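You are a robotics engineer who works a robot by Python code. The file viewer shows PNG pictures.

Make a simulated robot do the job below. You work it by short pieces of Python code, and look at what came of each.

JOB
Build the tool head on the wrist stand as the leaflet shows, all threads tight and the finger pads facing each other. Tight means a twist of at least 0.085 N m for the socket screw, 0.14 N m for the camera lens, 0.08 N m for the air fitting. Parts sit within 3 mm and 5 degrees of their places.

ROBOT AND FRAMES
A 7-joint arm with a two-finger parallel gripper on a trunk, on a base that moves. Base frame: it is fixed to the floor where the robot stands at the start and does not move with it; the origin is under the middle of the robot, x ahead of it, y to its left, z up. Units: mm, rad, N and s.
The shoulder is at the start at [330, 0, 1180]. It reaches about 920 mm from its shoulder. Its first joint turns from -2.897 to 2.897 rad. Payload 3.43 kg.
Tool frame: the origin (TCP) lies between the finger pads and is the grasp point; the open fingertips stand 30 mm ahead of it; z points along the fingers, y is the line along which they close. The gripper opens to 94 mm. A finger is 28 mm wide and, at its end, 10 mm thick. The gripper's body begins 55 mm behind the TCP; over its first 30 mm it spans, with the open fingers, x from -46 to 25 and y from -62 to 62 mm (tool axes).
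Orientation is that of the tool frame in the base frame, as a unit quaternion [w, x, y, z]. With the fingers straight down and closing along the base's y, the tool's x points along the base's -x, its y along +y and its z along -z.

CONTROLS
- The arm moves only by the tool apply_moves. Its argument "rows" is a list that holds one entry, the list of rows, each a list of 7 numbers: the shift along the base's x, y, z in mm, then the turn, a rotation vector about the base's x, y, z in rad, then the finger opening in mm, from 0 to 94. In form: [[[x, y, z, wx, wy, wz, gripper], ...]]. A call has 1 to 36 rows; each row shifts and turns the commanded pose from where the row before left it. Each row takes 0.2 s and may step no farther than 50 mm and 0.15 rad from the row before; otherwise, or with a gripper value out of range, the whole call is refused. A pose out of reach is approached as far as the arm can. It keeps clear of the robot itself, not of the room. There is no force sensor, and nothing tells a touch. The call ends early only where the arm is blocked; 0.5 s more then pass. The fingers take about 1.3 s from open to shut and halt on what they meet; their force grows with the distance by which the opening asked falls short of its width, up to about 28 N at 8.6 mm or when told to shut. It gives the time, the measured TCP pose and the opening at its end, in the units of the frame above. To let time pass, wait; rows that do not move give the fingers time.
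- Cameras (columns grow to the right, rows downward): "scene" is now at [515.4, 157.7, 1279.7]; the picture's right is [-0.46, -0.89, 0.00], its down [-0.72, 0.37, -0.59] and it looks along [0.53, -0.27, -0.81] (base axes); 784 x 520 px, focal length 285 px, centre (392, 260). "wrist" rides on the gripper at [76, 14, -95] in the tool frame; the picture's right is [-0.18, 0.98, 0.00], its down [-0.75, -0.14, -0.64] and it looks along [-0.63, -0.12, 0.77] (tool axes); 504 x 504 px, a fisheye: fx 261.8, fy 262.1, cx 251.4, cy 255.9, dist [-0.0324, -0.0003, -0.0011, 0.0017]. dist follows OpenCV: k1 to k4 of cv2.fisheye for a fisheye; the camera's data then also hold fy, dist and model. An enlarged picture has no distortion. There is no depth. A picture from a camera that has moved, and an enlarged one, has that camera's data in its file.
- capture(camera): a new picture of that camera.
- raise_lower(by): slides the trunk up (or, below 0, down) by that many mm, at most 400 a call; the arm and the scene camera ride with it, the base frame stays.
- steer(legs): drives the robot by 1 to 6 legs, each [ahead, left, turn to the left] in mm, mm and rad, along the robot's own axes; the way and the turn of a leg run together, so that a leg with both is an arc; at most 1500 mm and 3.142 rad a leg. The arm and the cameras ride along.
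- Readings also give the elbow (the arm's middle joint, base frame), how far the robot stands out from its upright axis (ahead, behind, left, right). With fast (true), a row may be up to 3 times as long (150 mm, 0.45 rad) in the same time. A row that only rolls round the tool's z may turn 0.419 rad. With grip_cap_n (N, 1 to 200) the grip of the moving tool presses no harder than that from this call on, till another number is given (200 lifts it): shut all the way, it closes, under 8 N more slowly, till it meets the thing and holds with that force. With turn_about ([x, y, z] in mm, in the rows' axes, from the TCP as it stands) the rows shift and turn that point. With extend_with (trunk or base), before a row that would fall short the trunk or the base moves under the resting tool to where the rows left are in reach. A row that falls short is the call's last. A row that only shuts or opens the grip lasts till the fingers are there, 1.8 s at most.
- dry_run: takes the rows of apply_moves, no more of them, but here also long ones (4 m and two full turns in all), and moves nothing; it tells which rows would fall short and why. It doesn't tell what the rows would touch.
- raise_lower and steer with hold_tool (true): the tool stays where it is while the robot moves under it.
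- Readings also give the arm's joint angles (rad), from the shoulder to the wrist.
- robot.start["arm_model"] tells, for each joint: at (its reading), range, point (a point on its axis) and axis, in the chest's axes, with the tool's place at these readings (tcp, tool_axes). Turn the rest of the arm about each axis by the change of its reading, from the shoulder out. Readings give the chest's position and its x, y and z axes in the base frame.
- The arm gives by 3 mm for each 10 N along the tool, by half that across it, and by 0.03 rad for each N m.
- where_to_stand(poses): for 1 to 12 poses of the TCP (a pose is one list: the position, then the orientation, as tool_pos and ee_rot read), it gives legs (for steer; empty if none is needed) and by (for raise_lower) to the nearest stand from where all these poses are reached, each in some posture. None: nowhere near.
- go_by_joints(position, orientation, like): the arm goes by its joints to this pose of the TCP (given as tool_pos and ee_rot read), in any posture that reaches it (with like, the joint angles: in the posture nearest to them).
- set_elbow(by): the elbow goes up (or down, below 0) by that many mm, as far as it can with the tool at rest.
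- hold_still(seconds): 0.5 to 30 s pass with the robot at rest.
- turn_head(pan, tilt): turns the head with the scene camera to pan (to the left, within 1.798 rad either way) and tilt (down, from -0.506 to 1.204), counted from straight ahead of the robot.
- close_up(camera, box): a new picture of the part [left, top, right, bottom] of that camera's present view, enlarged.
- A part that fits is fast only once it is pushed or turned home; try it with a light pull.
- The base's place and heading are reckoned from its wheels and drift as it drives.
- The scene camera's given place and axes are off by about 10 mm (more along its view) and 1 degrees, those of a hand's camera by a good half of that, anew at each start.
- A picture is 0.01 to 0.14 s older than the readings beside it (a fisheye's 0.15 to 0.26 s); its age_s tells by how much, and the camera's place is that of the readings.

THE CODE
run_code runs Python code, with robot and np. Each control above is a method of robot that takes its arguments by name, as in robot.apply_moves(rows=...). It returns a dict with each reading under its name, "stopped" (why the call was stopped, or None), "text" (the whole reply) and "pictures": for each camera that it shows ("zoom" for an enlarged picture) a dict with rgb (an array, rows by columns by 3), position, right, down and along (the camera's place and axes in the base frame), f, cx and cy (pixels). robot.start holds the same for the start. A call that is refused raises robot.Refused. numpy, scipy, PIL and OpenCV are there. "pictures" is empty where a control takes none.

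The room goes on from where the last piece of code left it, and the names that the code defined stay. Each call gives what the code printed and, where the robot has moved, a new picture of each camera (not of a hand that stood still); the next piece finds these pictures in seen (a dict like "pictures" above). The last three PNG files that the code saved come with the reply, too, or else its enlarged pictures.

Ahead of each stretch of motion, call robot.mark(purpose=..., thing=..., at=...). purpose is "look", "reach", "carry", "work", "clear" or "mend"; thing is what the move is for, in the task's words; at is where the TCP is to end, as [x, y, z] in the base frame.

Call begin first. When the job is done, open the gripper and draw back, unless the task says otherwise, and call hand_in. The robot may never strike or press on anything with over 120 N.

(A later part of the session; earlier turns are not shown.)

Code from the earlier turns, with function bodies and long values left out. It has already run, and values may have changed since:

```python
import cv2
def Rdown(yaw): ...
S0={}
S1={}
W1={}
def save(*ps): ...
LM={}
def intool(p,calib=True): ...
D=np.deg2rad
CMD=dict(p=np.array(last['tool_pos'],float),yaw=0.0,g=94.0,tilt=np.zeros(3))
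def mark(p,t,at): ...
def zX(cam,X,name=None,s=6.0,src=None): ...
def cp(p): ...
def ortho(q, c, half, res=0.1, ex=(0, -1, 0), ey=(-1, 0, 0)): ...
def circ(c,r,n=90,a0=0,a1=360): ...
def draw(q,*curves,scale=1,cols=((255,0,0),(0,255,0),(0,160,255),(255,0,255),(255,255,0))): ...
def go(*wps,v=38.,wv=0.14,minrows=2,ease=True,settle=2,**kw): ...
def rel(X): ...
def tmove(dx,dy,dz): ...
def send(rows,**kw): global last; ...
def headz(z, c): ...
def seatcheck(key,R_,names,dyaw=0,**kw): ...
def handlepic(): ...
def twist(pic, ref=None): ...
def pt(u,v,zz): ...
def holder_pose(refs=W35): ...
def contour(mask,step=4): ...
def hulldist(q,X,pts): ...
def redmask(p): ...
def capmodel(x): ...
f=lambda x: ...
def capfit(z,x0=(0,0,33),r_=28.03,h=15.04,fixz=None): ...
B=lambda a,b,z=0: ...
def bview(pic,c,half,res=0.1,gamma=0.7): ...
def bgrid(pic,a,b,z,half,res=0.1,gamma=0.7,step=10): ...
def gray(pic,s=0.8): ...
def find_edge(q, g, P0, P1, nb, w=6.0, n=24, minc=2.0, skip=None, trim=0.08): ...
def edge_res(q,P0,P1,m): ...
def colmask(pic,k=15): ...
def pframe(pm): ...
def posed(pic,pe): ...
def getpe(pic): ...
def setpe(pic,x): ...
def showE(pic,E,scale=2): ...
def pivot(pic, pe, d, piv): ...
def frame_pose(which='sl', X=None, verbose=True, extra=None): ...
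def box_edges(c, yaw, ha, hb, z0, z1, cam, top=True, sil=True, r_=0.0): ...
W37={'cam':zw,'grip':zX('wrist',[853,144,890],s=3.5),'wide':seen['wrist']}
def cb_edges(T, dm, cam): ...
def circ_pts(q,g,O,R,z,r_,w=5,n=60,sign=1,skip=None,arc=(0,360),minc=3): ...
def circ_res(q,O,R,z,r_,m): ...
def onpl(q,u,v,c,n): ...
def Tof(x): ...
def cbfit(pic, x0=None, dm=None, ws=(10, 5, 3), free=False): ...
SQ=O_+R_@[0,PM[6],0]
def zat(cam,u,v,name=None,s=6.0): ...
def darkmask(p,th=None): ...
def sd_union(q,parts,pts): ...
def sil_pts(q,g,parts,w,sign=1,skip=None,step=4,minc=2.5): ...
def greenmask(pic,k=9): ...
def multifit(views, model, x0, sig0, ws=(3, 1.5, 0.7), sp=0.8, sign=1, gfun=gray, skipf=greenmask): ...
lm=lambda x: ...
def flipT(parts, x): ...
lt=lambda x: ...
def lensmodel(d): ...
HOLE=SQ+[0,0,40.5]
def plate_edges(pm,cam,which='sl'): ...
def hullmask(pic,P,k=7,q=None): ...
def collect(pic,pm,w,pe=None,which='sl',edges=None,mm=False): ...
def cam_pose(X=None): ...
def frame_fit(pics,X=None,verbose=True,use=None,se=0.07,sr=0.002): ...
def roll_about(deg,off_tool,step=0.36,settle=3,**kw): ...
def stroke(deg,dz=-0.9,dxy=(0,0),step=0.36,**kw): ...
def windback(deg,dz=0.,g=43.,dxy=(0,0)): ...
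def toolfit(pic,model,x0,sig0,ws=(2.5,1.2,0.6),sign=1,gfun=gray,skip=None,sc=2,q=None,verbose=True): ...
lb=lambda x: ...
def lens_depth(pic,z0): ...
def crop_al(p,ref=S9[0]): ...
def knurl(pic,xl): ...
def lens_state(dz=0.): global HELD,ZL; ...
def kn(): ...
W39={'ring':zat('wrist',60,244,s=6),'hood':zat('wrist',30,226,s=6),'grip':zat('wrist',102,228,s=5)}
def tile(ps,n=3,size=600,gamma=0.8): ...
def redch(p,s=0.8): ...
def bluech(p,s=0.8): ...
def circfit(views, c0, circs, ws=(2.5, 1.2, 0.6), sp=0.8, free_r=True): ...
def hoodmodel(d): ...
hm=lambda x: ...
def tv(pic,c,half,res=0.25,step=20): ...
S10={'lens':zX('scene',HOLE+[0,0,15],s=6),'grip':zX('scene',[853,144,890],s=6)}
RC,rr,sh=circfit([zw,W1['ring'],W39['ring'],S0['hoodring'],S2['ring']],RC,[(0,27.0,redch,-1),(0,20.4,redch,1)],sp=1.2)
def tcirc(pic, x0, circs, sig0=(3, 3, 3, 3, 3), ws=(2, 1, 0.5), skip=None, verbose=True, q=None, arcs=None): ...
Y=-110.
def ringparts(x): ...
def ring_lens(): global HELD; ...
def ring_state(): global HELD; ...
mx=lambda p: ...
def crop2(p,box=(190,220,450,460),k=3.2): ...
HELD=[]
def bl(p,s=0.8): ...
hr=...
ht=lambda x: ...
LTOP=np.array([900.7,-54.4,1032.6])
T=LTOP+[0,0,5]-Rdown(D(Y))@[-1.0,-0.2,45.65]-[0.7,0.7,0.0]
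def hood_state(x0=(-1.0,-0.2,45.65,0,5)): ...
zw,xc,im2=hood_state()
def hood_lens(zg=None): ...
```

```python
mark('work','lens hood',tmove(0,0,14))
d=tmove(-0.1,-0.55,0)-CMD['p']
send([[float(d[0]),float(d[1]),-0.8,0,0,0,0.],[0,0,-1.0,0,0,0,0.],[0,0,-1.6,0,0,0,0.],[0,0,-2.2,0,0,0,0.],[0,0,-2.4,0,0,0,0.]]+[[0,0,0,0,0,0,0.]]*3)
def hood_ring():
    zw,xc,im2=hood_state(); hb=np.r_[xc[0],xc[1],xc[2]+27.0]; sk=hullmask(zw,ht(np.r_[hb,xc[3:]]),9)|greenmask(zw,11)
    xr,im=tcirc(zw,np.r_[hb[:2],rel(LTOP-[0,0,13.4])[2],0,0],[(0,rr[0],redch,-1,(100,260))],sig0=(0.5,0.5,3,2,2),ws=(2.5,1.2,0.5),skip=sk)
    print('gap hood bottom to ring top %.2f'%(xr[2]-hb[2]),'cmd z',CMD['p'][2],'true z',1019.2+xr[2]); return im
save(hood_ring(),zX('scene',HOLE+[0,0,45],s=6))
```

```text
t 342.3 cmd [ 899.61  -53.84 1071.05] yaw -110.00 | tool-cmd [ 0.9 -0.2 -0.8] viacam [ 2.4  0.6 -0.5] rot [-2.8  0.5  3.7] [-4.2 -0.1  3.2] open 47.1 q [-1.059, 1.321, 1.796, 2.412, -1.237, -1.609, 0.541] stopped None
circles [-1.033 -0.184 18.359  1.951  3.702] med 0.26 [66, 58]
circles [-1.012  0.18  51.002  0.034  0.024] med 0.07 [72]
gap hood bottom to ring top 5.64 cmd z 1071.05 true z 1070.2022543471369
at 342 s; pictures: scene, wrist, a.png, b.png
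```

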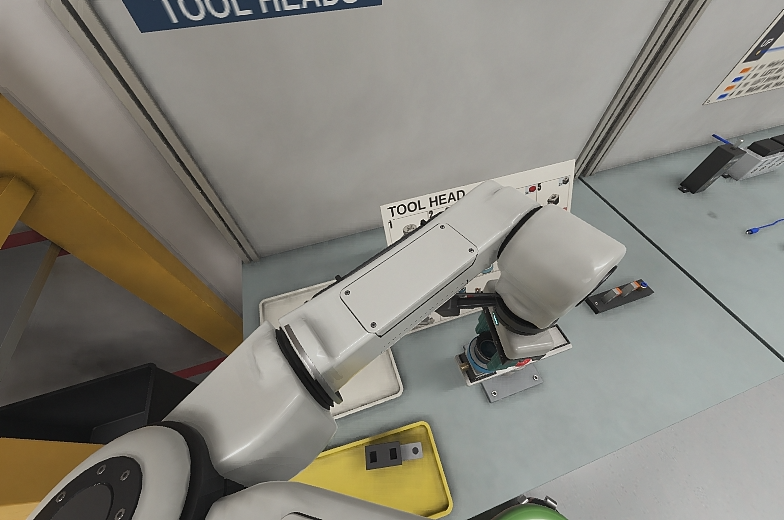

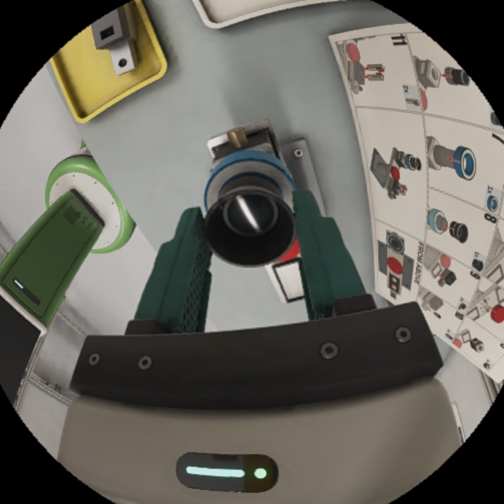

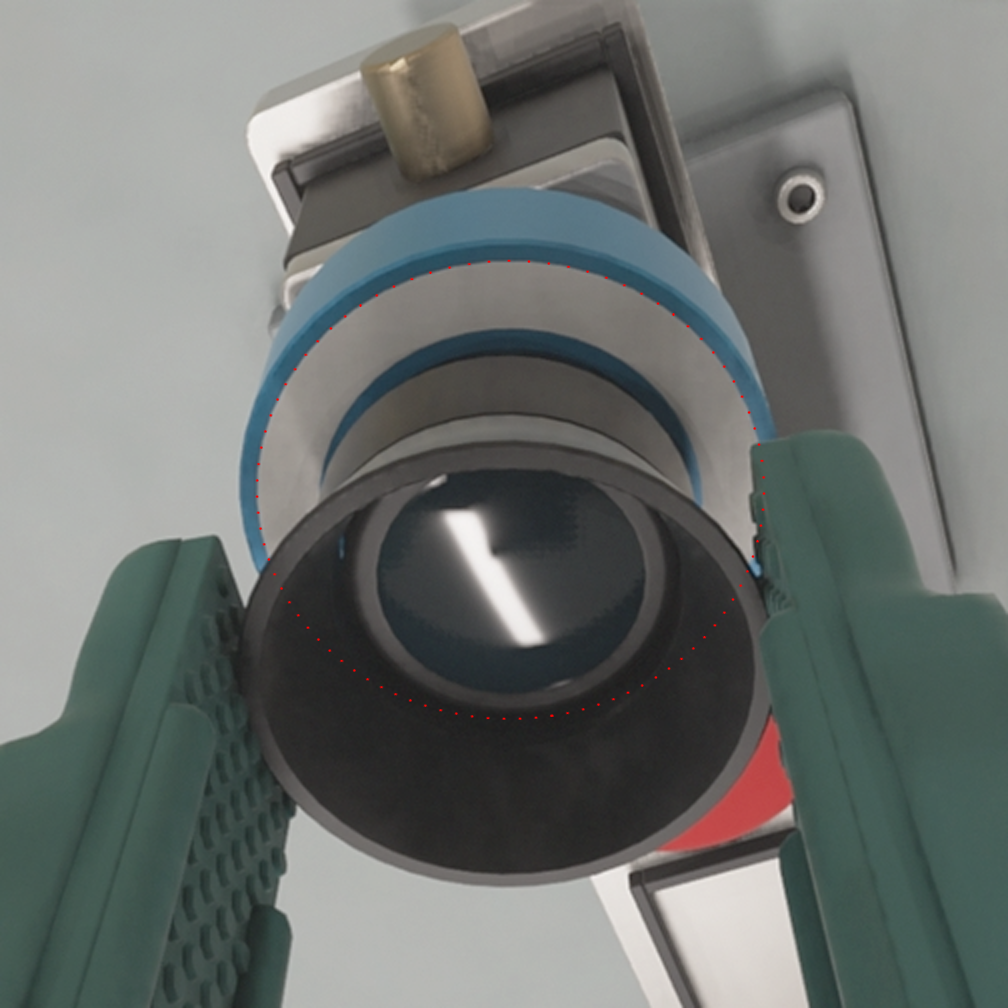

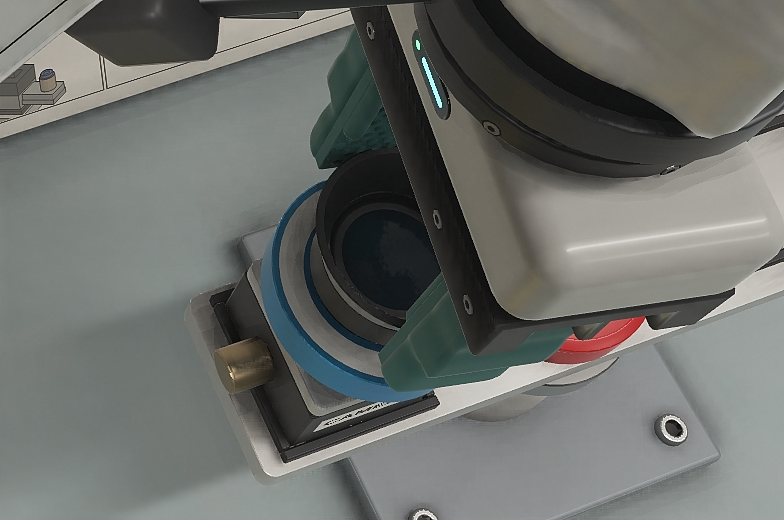

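```python
send([[0.1,-0.05,-1.5,0,0,0,0.],[0.1,-0.05,-2.0,0,0,0,0.],[0,0,-2.0,0,0,0,0.],[0,0,-1.5,0,0,0,0.]]+[[0,0,0,0,0,0,0.]]*3)
save(hood_ring(),zX('scene',HOLE+[0,0,45],s=6))
```

```text
t 343.8 cmd [ 899.81  -53.94 1064.05] yaw -110.00 | tool-cmd [-1.1  1.5  2.5] viacam [2.1 0.4 1.1] rot [-1.6 -1.1  3.7] [-3.7  0.7  3. ] open 47.1 q [-1.061, 1.314, 1.81, 2.407, -1.223, -1.602, 0.546] stopped None
circles [-1.04  -0.184 18.377  2.68   3.415] med 0.26 [65, 57]
circles [-0.981 -0.037 46.05   0.017  0.009] med 0.07 [70]
gap hood bottom to ring top 0.67 cmd z 1064.05 true z 1065.250498105043
at 344 s; pictures: scene, wrist, a.png, b.png
```

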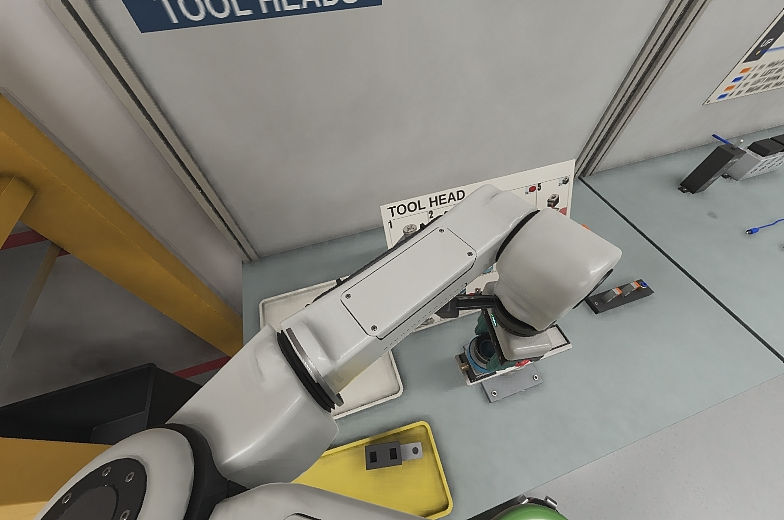

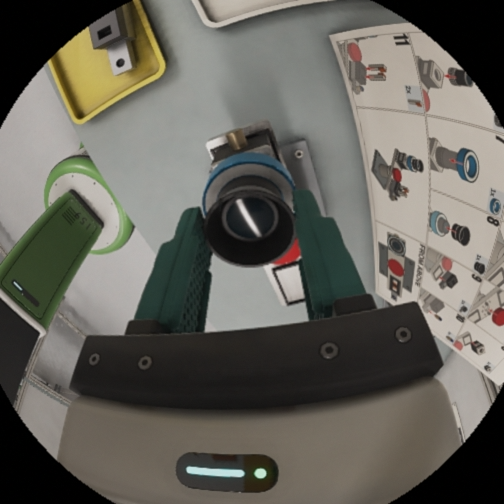

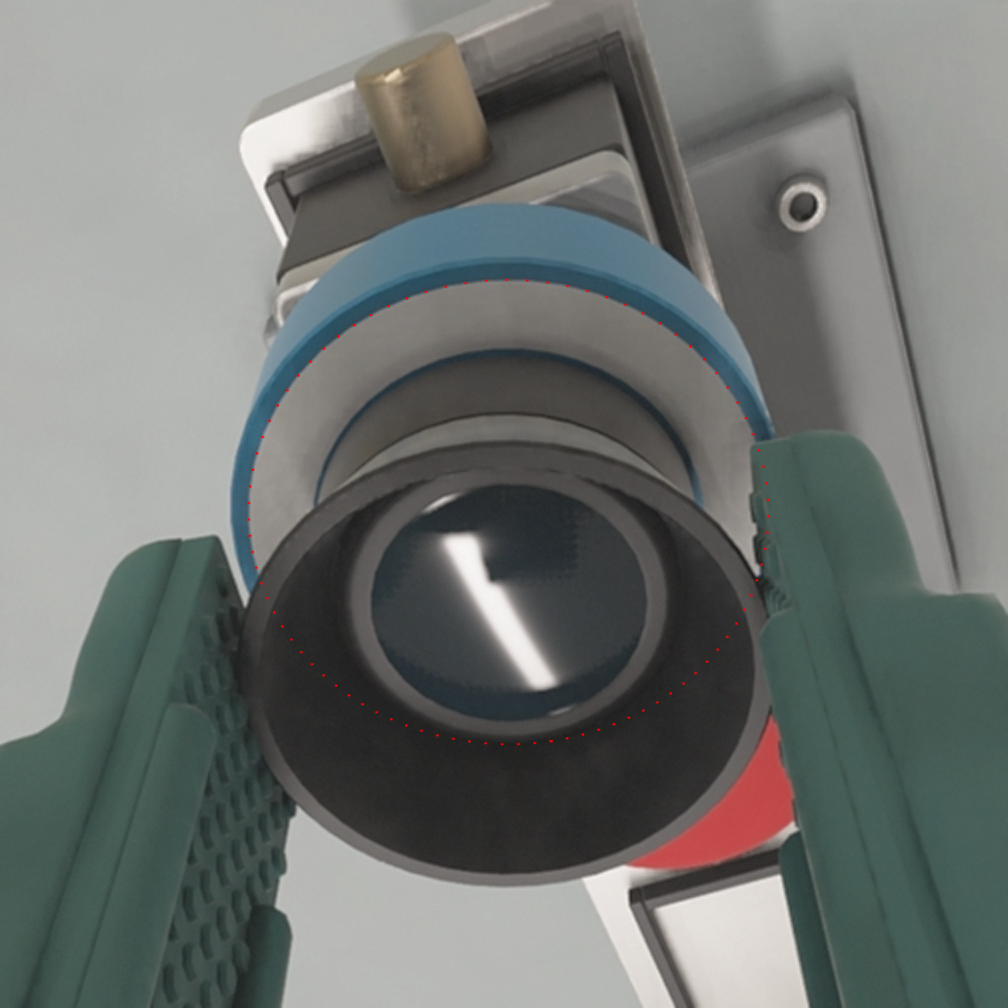

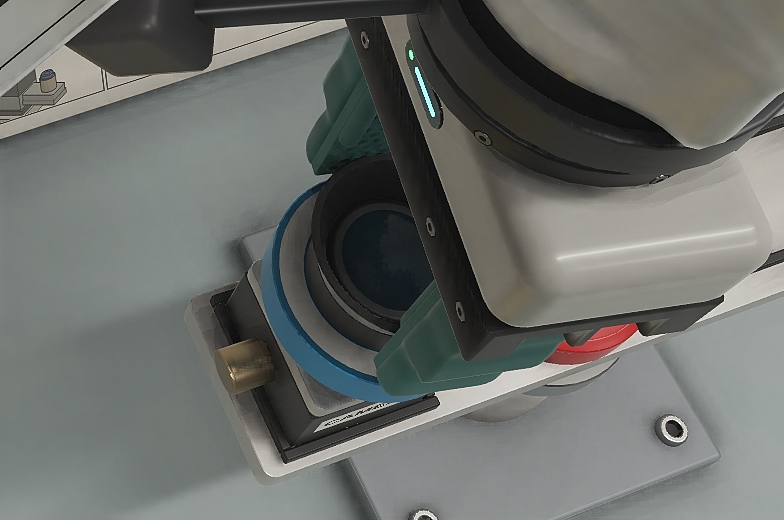

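```python
send([[0,0,-1.6,0,0,0,0.],[0,0,-1.6,0,0,0,0.]]+[[0,0,0,0,0,0,0.]]*3)
im=hood_ring()
save(im,tile([S10['grip'],S0['grip'],S1['grip'],W37['grip'],W39['grip'],W1['grip']]))
```

```text
t 344.9 cmd [ 899.81  -53.94 1060.85] yaw -110.00 | tool-cmd [-1.2  1.4  5.6] viacam [2.  0.3 4.2] rot [-1.6 -1.1  3.7] [-3.5  0.3  2.9] open 47.1 q [-1.061, 1.314, 1.81, 2.405, -1.223, -1.602, 0.546] stopped None
circles [-1.038 -0.185 18.371  2.757  3.911] med 0.26 [65, 58]
circles [-0.97  -0.039 46.031  0.029  0.004] med 0.08 [70]
gap hood bottom to ring top 0.66 cmd z 1060.85 true z 1065.2312080146032
at 345 s; pictures: scene, wrist, a.png, b.png
```

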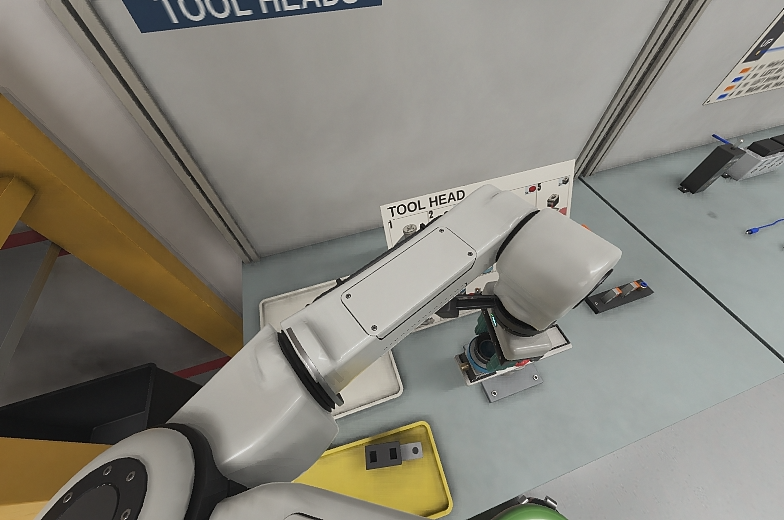

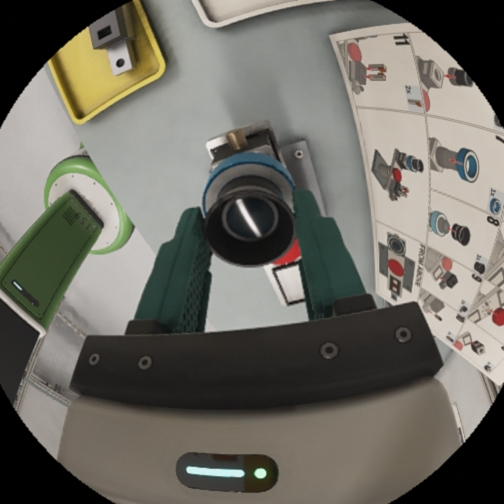

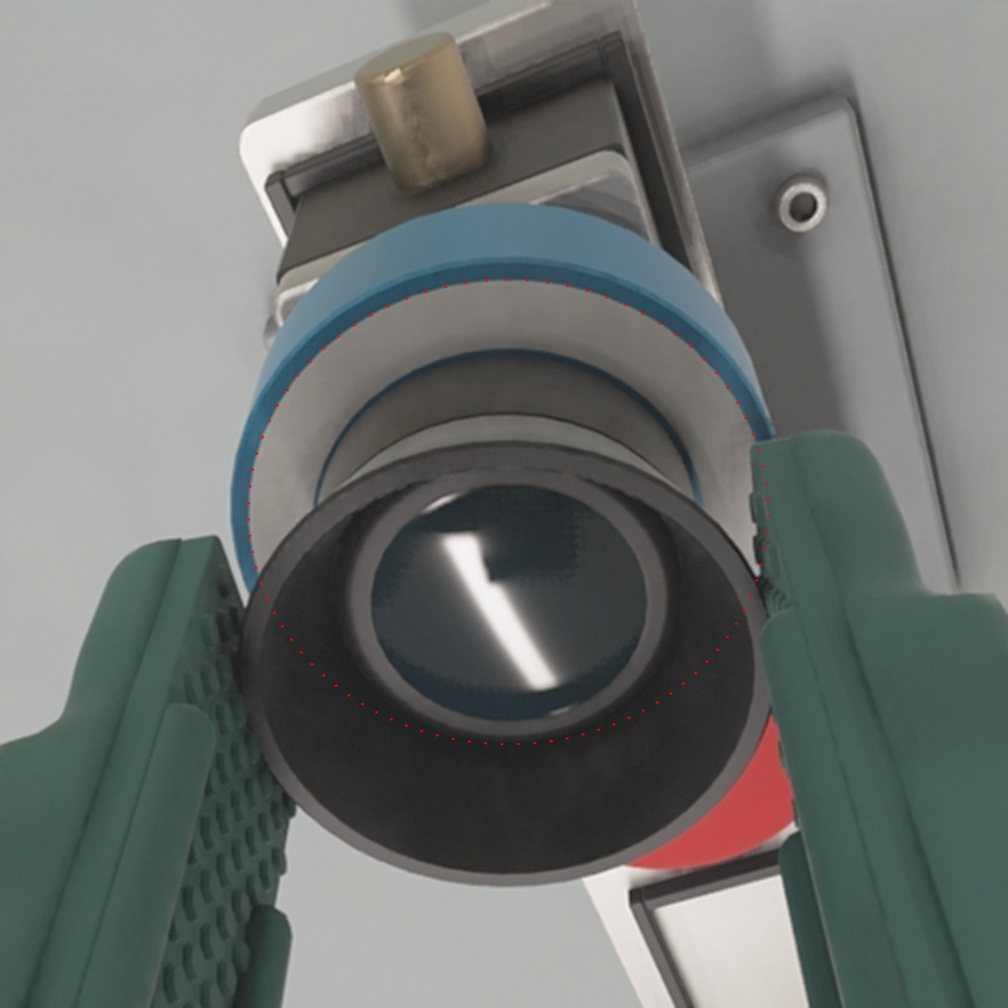

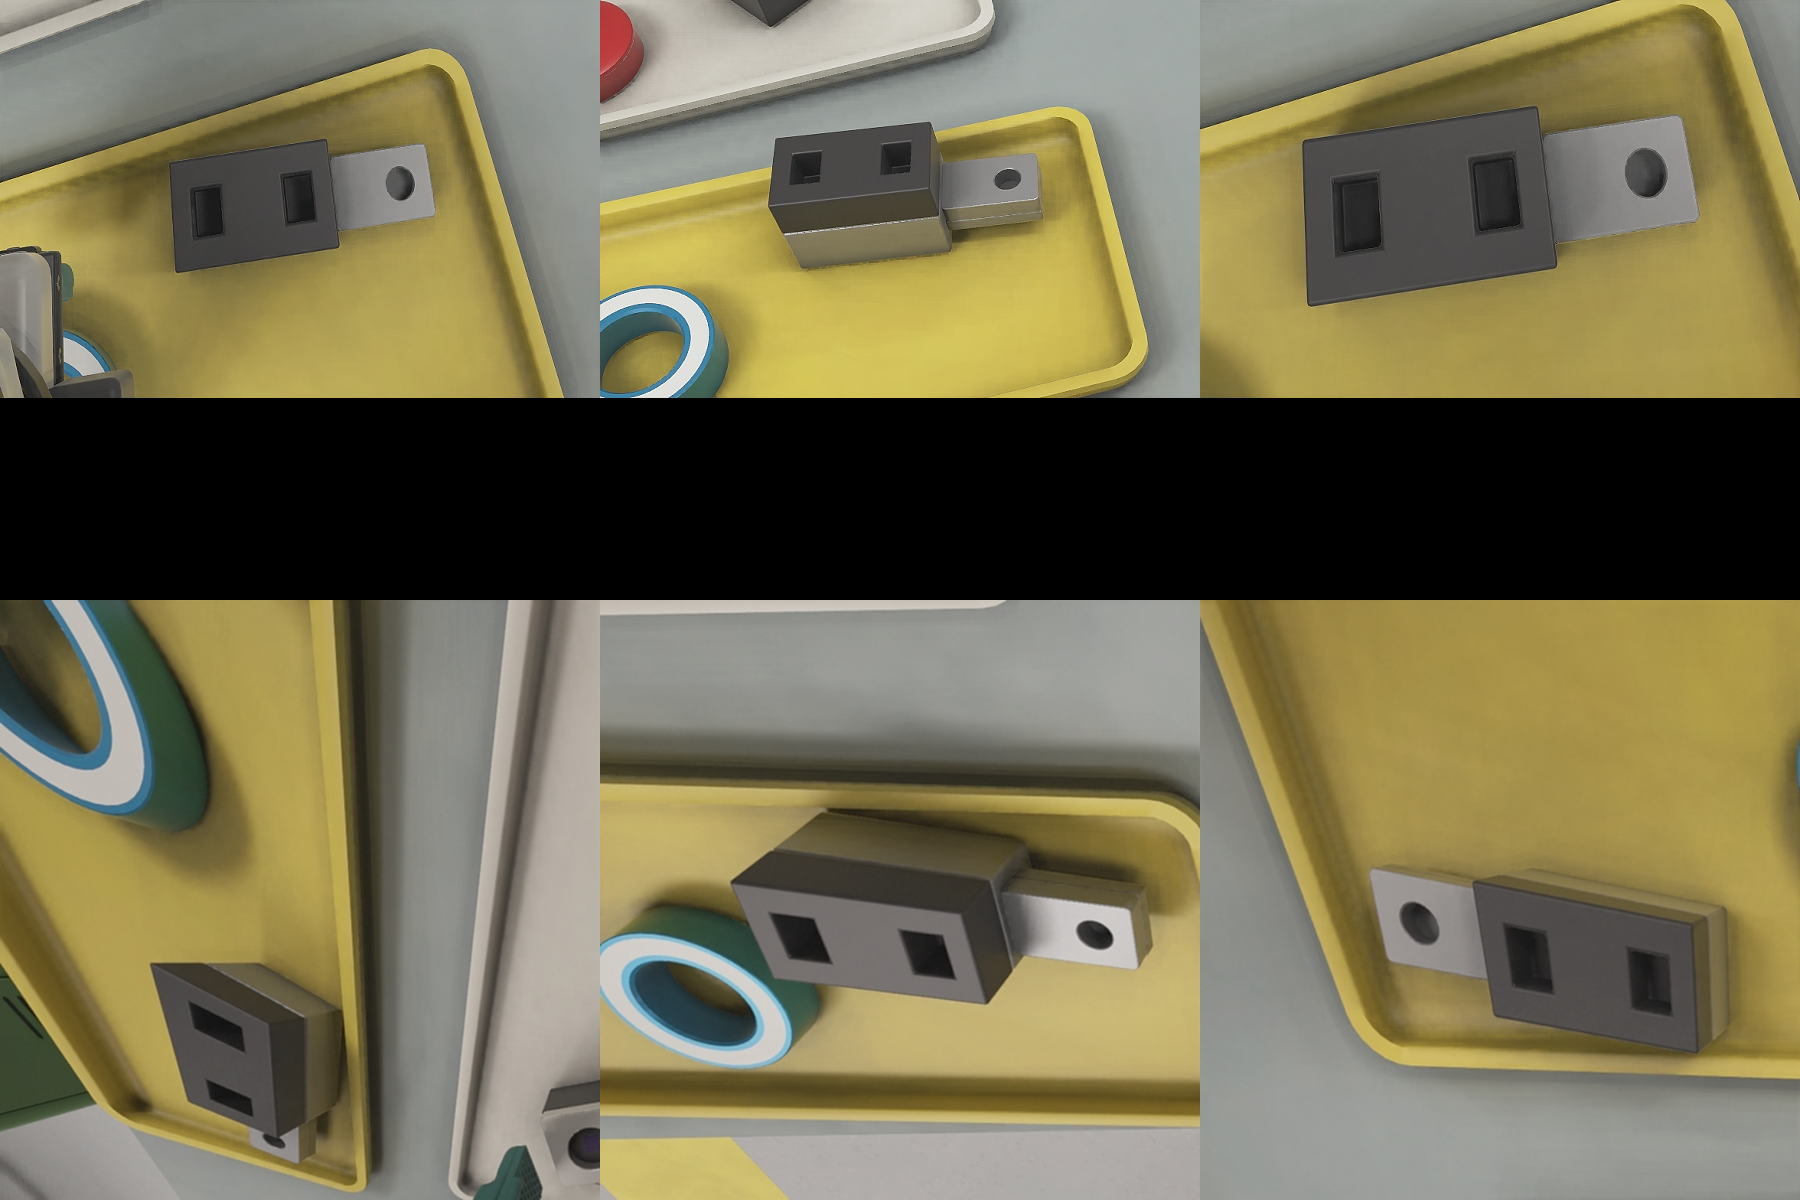

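```python
send([[0,0,3.0,0,0,0,0.],[0,0,2.9,0,0,0,0.]]+[[0,0,0,0,0,0,0.]]*4)
im=hood_ring(); sc3=zX('scene',HOLE+[0,0,15],s=6)
save(im,np.hstack([crop2(S10['lens']),crop2(sc3)]))
```

```text
t 346.2 cmd [ 899.81  -53.94 1066.75] yaw -110.00 | tool-cmd [-0.9  1.3 -0. ] viacam [ 2.2  0.3 -1.3] rot [-3.9  2.1  3.7] [-3.7  1.5  3.2] open 47.1 q [-1.061, 1.314, 1.808, 2.407, -1.225, -1.602, 0.546] stopped None
circles [-1.039 -0.186 18.376  2.425  2.771] med 0.25 [65, 56]
circles [-0.819 -0.208 46.305  0.044  0.005] med 0.07 [70]
gap hood bottom to ring top 0.93 cmd z 1066.75 true z 1065.5046425333967
at 346 s; pictures: scene, wrist, a.png, b.png
```

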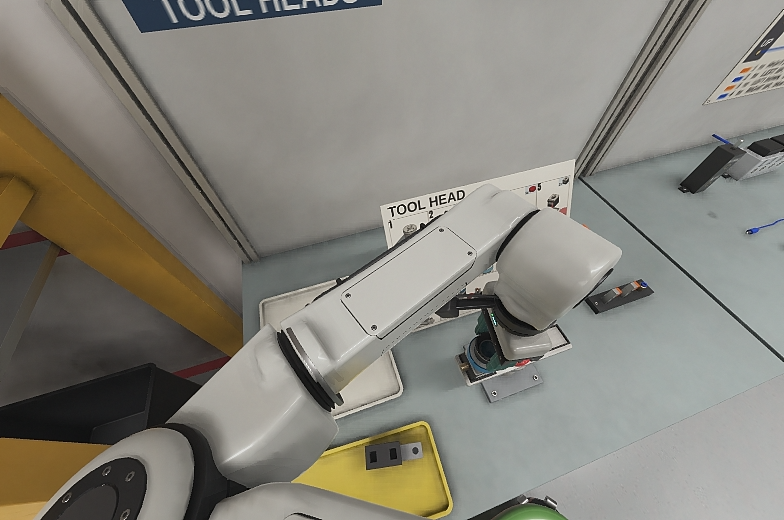

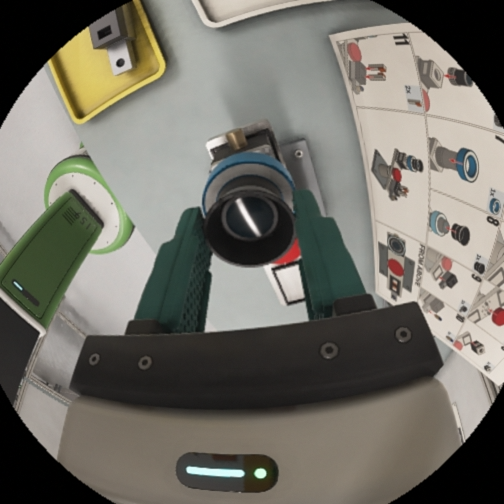

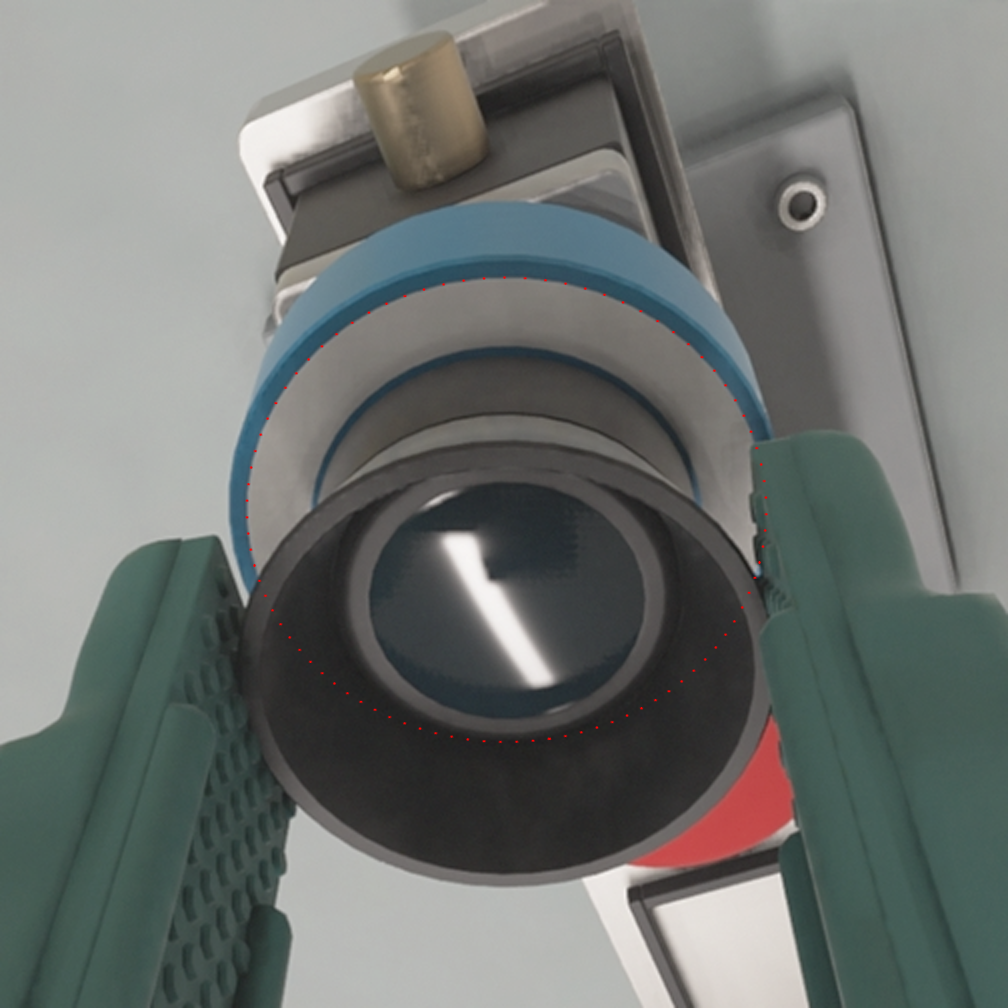

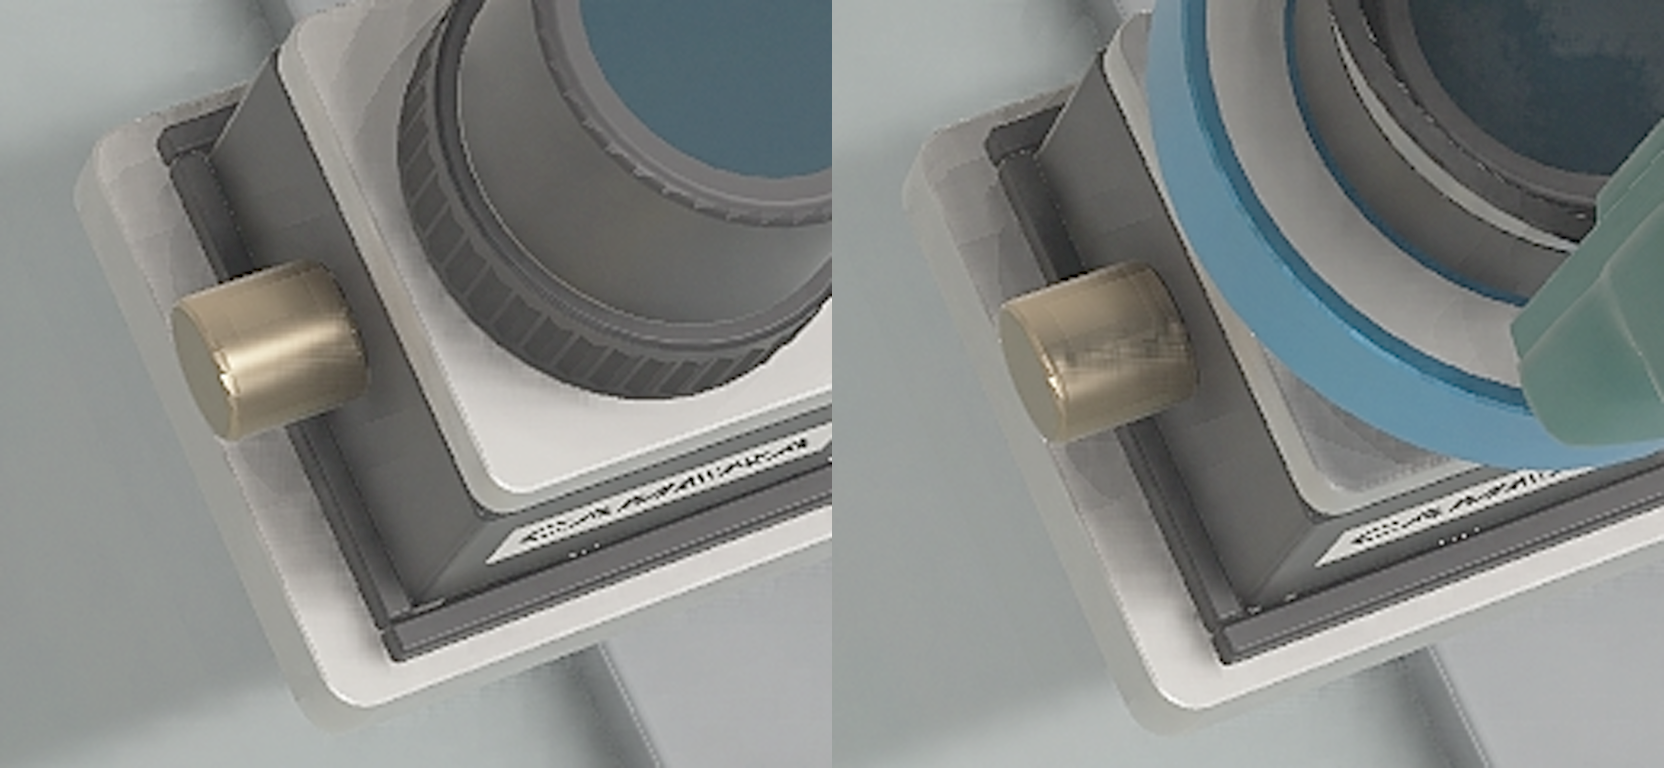

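```python
send([[0,0,1.2,0,0,0,0.]]+[[0,0,0,0,0,0,0.]]*4)
im=hood_ring(); sc3=zX('scene',HOLE+[0,0,15],s=6)
save(im,np.hstack([crop2(S10['lens']),crop2(sc3)]))
```

```text
t 347.3 cmd [ 899.81  -53.94 1067.95] yaw -110.00 | tool-cmd [0.4 1.8 0. ] viacam [ 1.8  1.4 -0.3] rot [-2.8  0.5  3.7] [-3.   3.9  3.7] open 47.1 q [-1.059, 1.316, 1.805, 2.405, -1.229, -1.604, 0.546] stopped None
circles [-1.037 -0.188 18.372  2.275  1.971] med 0.27 [65, 56]
circles [-0.845 -0.208 46.332  0.1    0.019] med 0.07 [70]
gap hood bottom to ring top 0.96 cmd z 1067.95 true z 1065.5323585861643
at 347 s; pictures: scene, wrist, a.png, b.png
```

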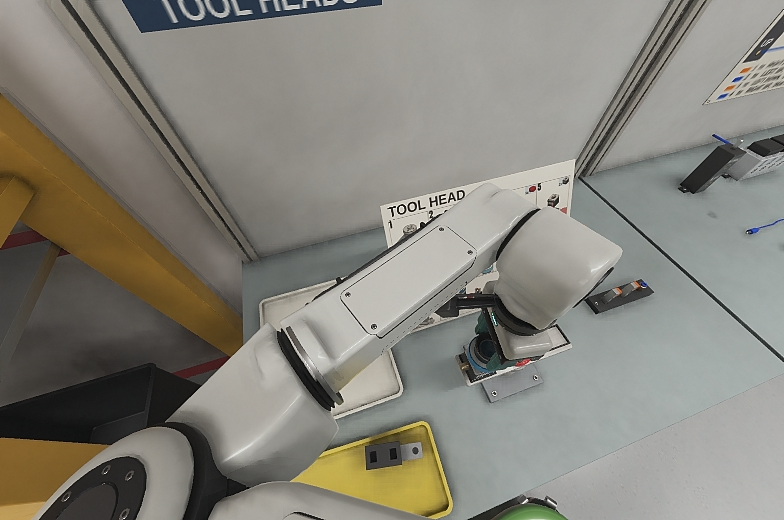

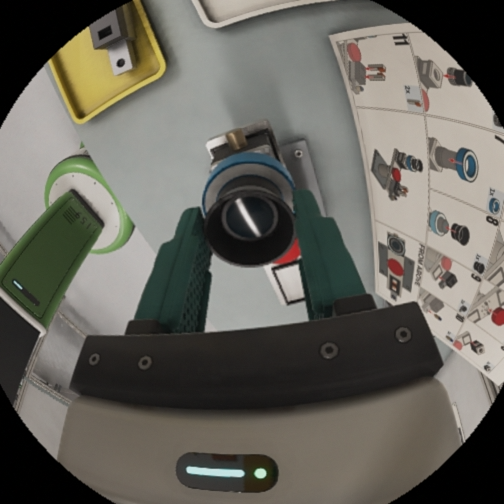

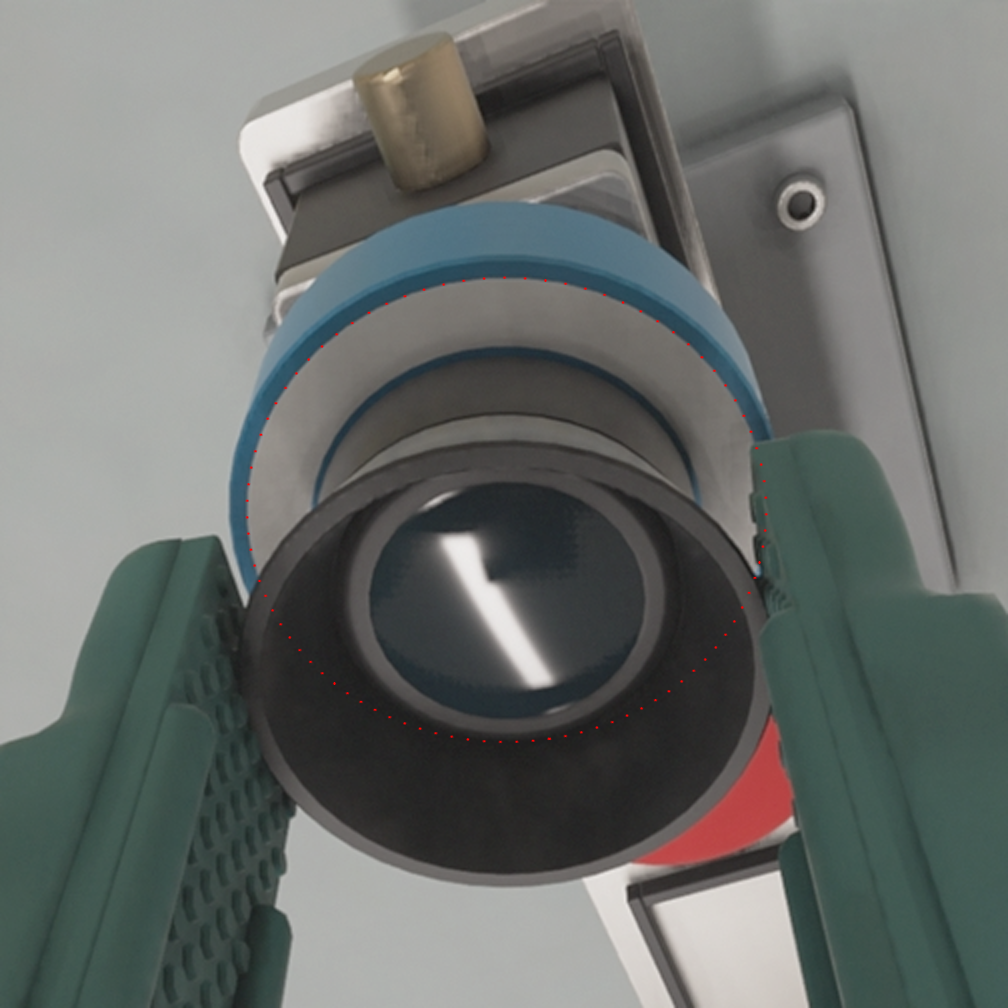

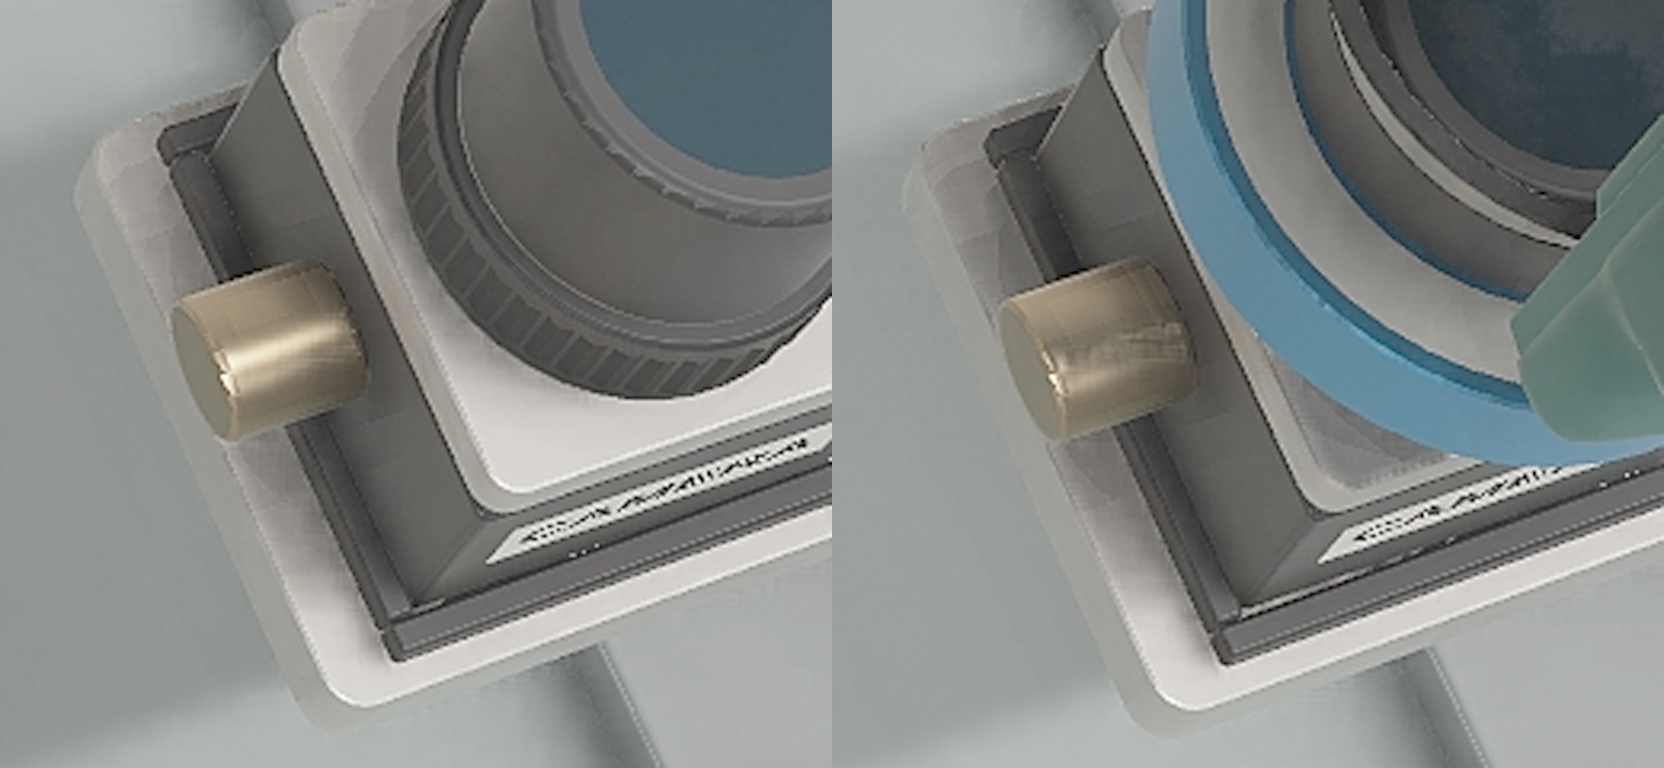

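```python
def stack_state():
    global HELD
    im=hood_ring(); HELD=ht(np.array([-1,-0.2,45.6,0,0]))+[np.vstack([circ([0,0,46],28.8),circ([0,0,62],28.8)])]
    setpe(seen['wrist'],np.zeros(6)); zc=zX('wrist',SQ+[0,0,20],s=5.5); zl=zX('wrist',B(0,-80,2),s=6)
    ims=frame_fit([(zc,'s',(4,5,6,7)),(zc,'c',None),(zl,'l',None)],X=LTOP); return zc
send([[0,0,-3.5,0,0,0,0.],[0,0,-3.5,0,0,0,0.],[0,0,-2.5,0,0,0,0.],[0,0,-1.0,0,0,0,0.]]+[[0,0,0,0,0,0,0.]]*3)
zc=stack_state(); sc4=zX('scene',HOLE+[0,0,15],s=6)
save(zc,np.hstack([crop2(S10['lens']),crop2(sc4)]))
```

```text
t 348.8 cmd [ 899.81  -53.94 1057.45] yaw -110.00 | tool-cmd [0.5 0.  7. ] viacam [1.3 0.9 8.1] rot [-1.6 -1.1  0.9] [-4.8 -0.3  2.4] open 47.1 q [-1.059, 1.312, 1.813, 2.405, -1.218, -1.602, 0.548] stopped None
circles [-1.776 -0.328 19.36  -5.836 30.287] med 0.28 [26, 45]
circles [-0.728 -0.211 44.921  0.192  0.05 ] med 0.08 [69]
gap hood bottom to ring top -1.44 cmd z 1057.45 true z 1064.120501489942
[('s', 4, 14, 0.07), ('s', 6, 20, -0.1), ('c', 0, 8, -0.1), ('l', 1, 30, -0.12), ('l', 2, 22, -0.04), ('l', 3, 16, -0.02), ('l', 6, 4, 0.06), ('l', 7, 16, 0.03)]
true-cmd [-0.18   0.392  6.421] rot [-4.905 -0.084  6.1  ] ('in tool', array([-0.299,  1.243, 31.275]))
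at 349 s; pictures: scene, wrist, a.png, b.png
```

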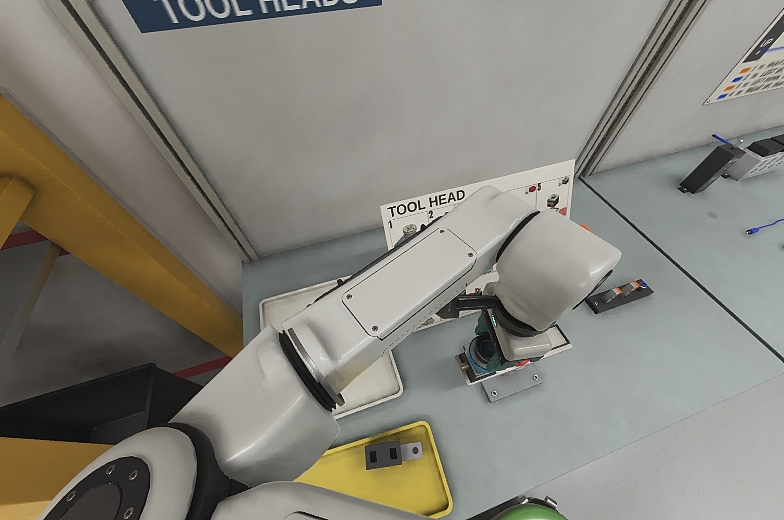

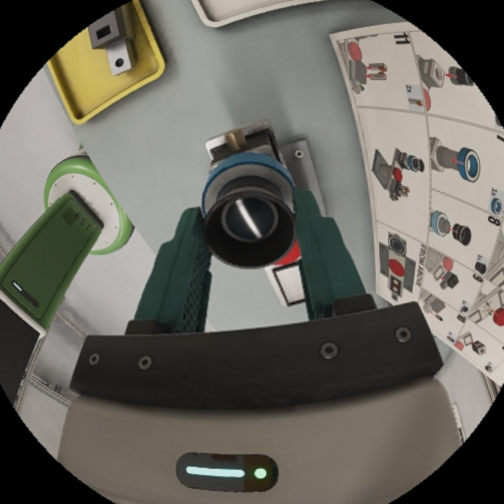

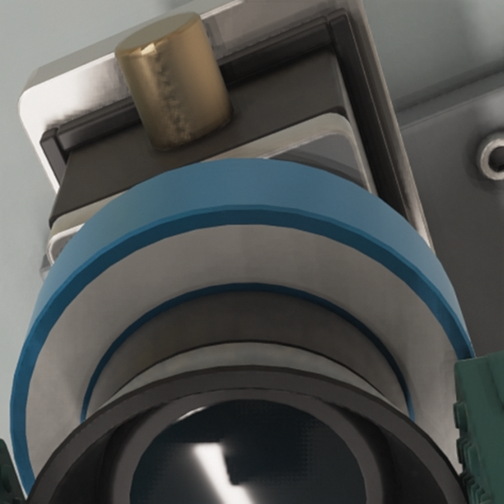

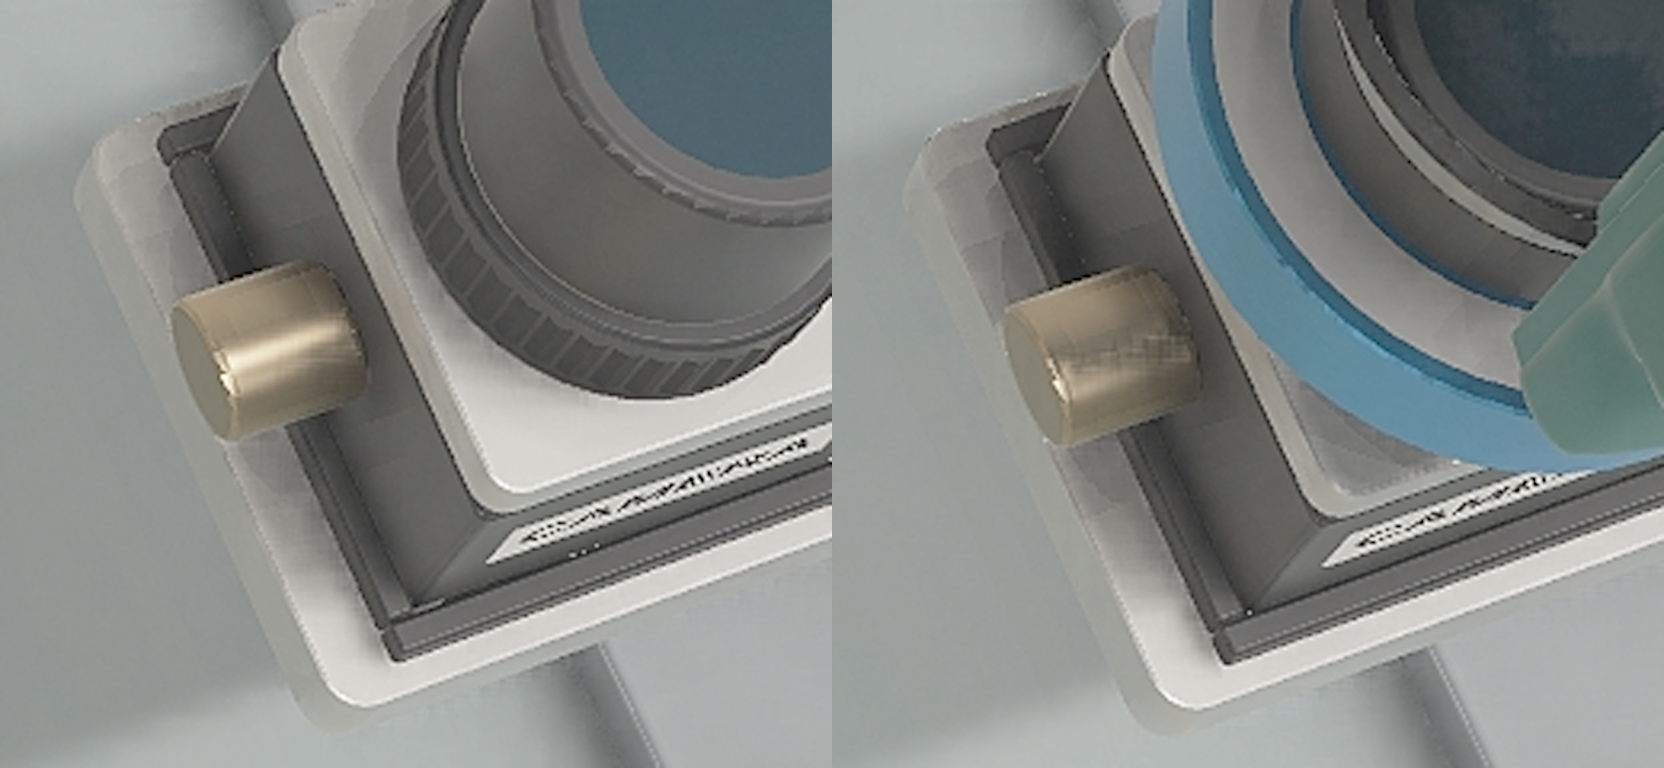

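```python
gc=(LM['gL']+LM['gR'])/2; gu=LM['gH']-LM['gL']; gyaw=np.arctan2(gu[1],gu[0]); print(gc,np.rad2deg(gyaw),LM['gL'],LM['gR'],LM['gH'])
def oview(pic,O,eu,ev,a,b,half,res=0.1,gamma=0.6,step=5):
    im=ortho(cp(pic),O+eu*a+ev*b,half,res,ex=eu,ey=-ev); im=(np.clip(im/255,0,1)**gamma*255).astype(np.uint8); n=im.shape[0]
    for t in np.arange(np.ceil((a-half)/step)*step,a+half,step):
        x=int(round((t-a)/res+n/2)); im[::8,min(x,n-1)]=(255,0,0); cv2.putText(im,'%g'%t,(x+2,12),0,0.35,(255,0,0),1)
    for t in np.arange(np.ceil((b-half)/step)*step,b+half,step):
        y=int(round(-(t-b)/res+n/2)); im[min(y,n-1),::8]=(255,0,0); cv2.putText(im,'%g'%t,(2,y-2),0,0.35,(255,0,0),1)
    return im
eu=np.array([np.cos(gyaw),np.sin(gyaw),0]); ev=np.array([-eu[1],eu[0],0]); Z=np.array([0,0,1.])
save(np.vstack([np.hstack([oview(p,gc,eu,ev,0,0,40)[150:650],oview(p,np.r_[gc[:2],886.5],eu,ev,50,0,40)[150:650]]) for p in (S1['grip'],W1['grip'])]),
     np.hstack([oview(S0['grip'],np.r_[gc[:2],864.7]-17*ev,eu,Z,18,20,55,0.12),oview(W39['grip'],np.r_[gc[:2],864.7]+17*ev,eu,Z,18,20,55,0.12)]))
```

```text
[859.109 160.272 906.674] -110.09504908357127 [865.025 176.258 906.666] [853.192 144.286 906.681] [839.945 107.704 886.186]
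at 349 s; pictures: a.png, b.png
```

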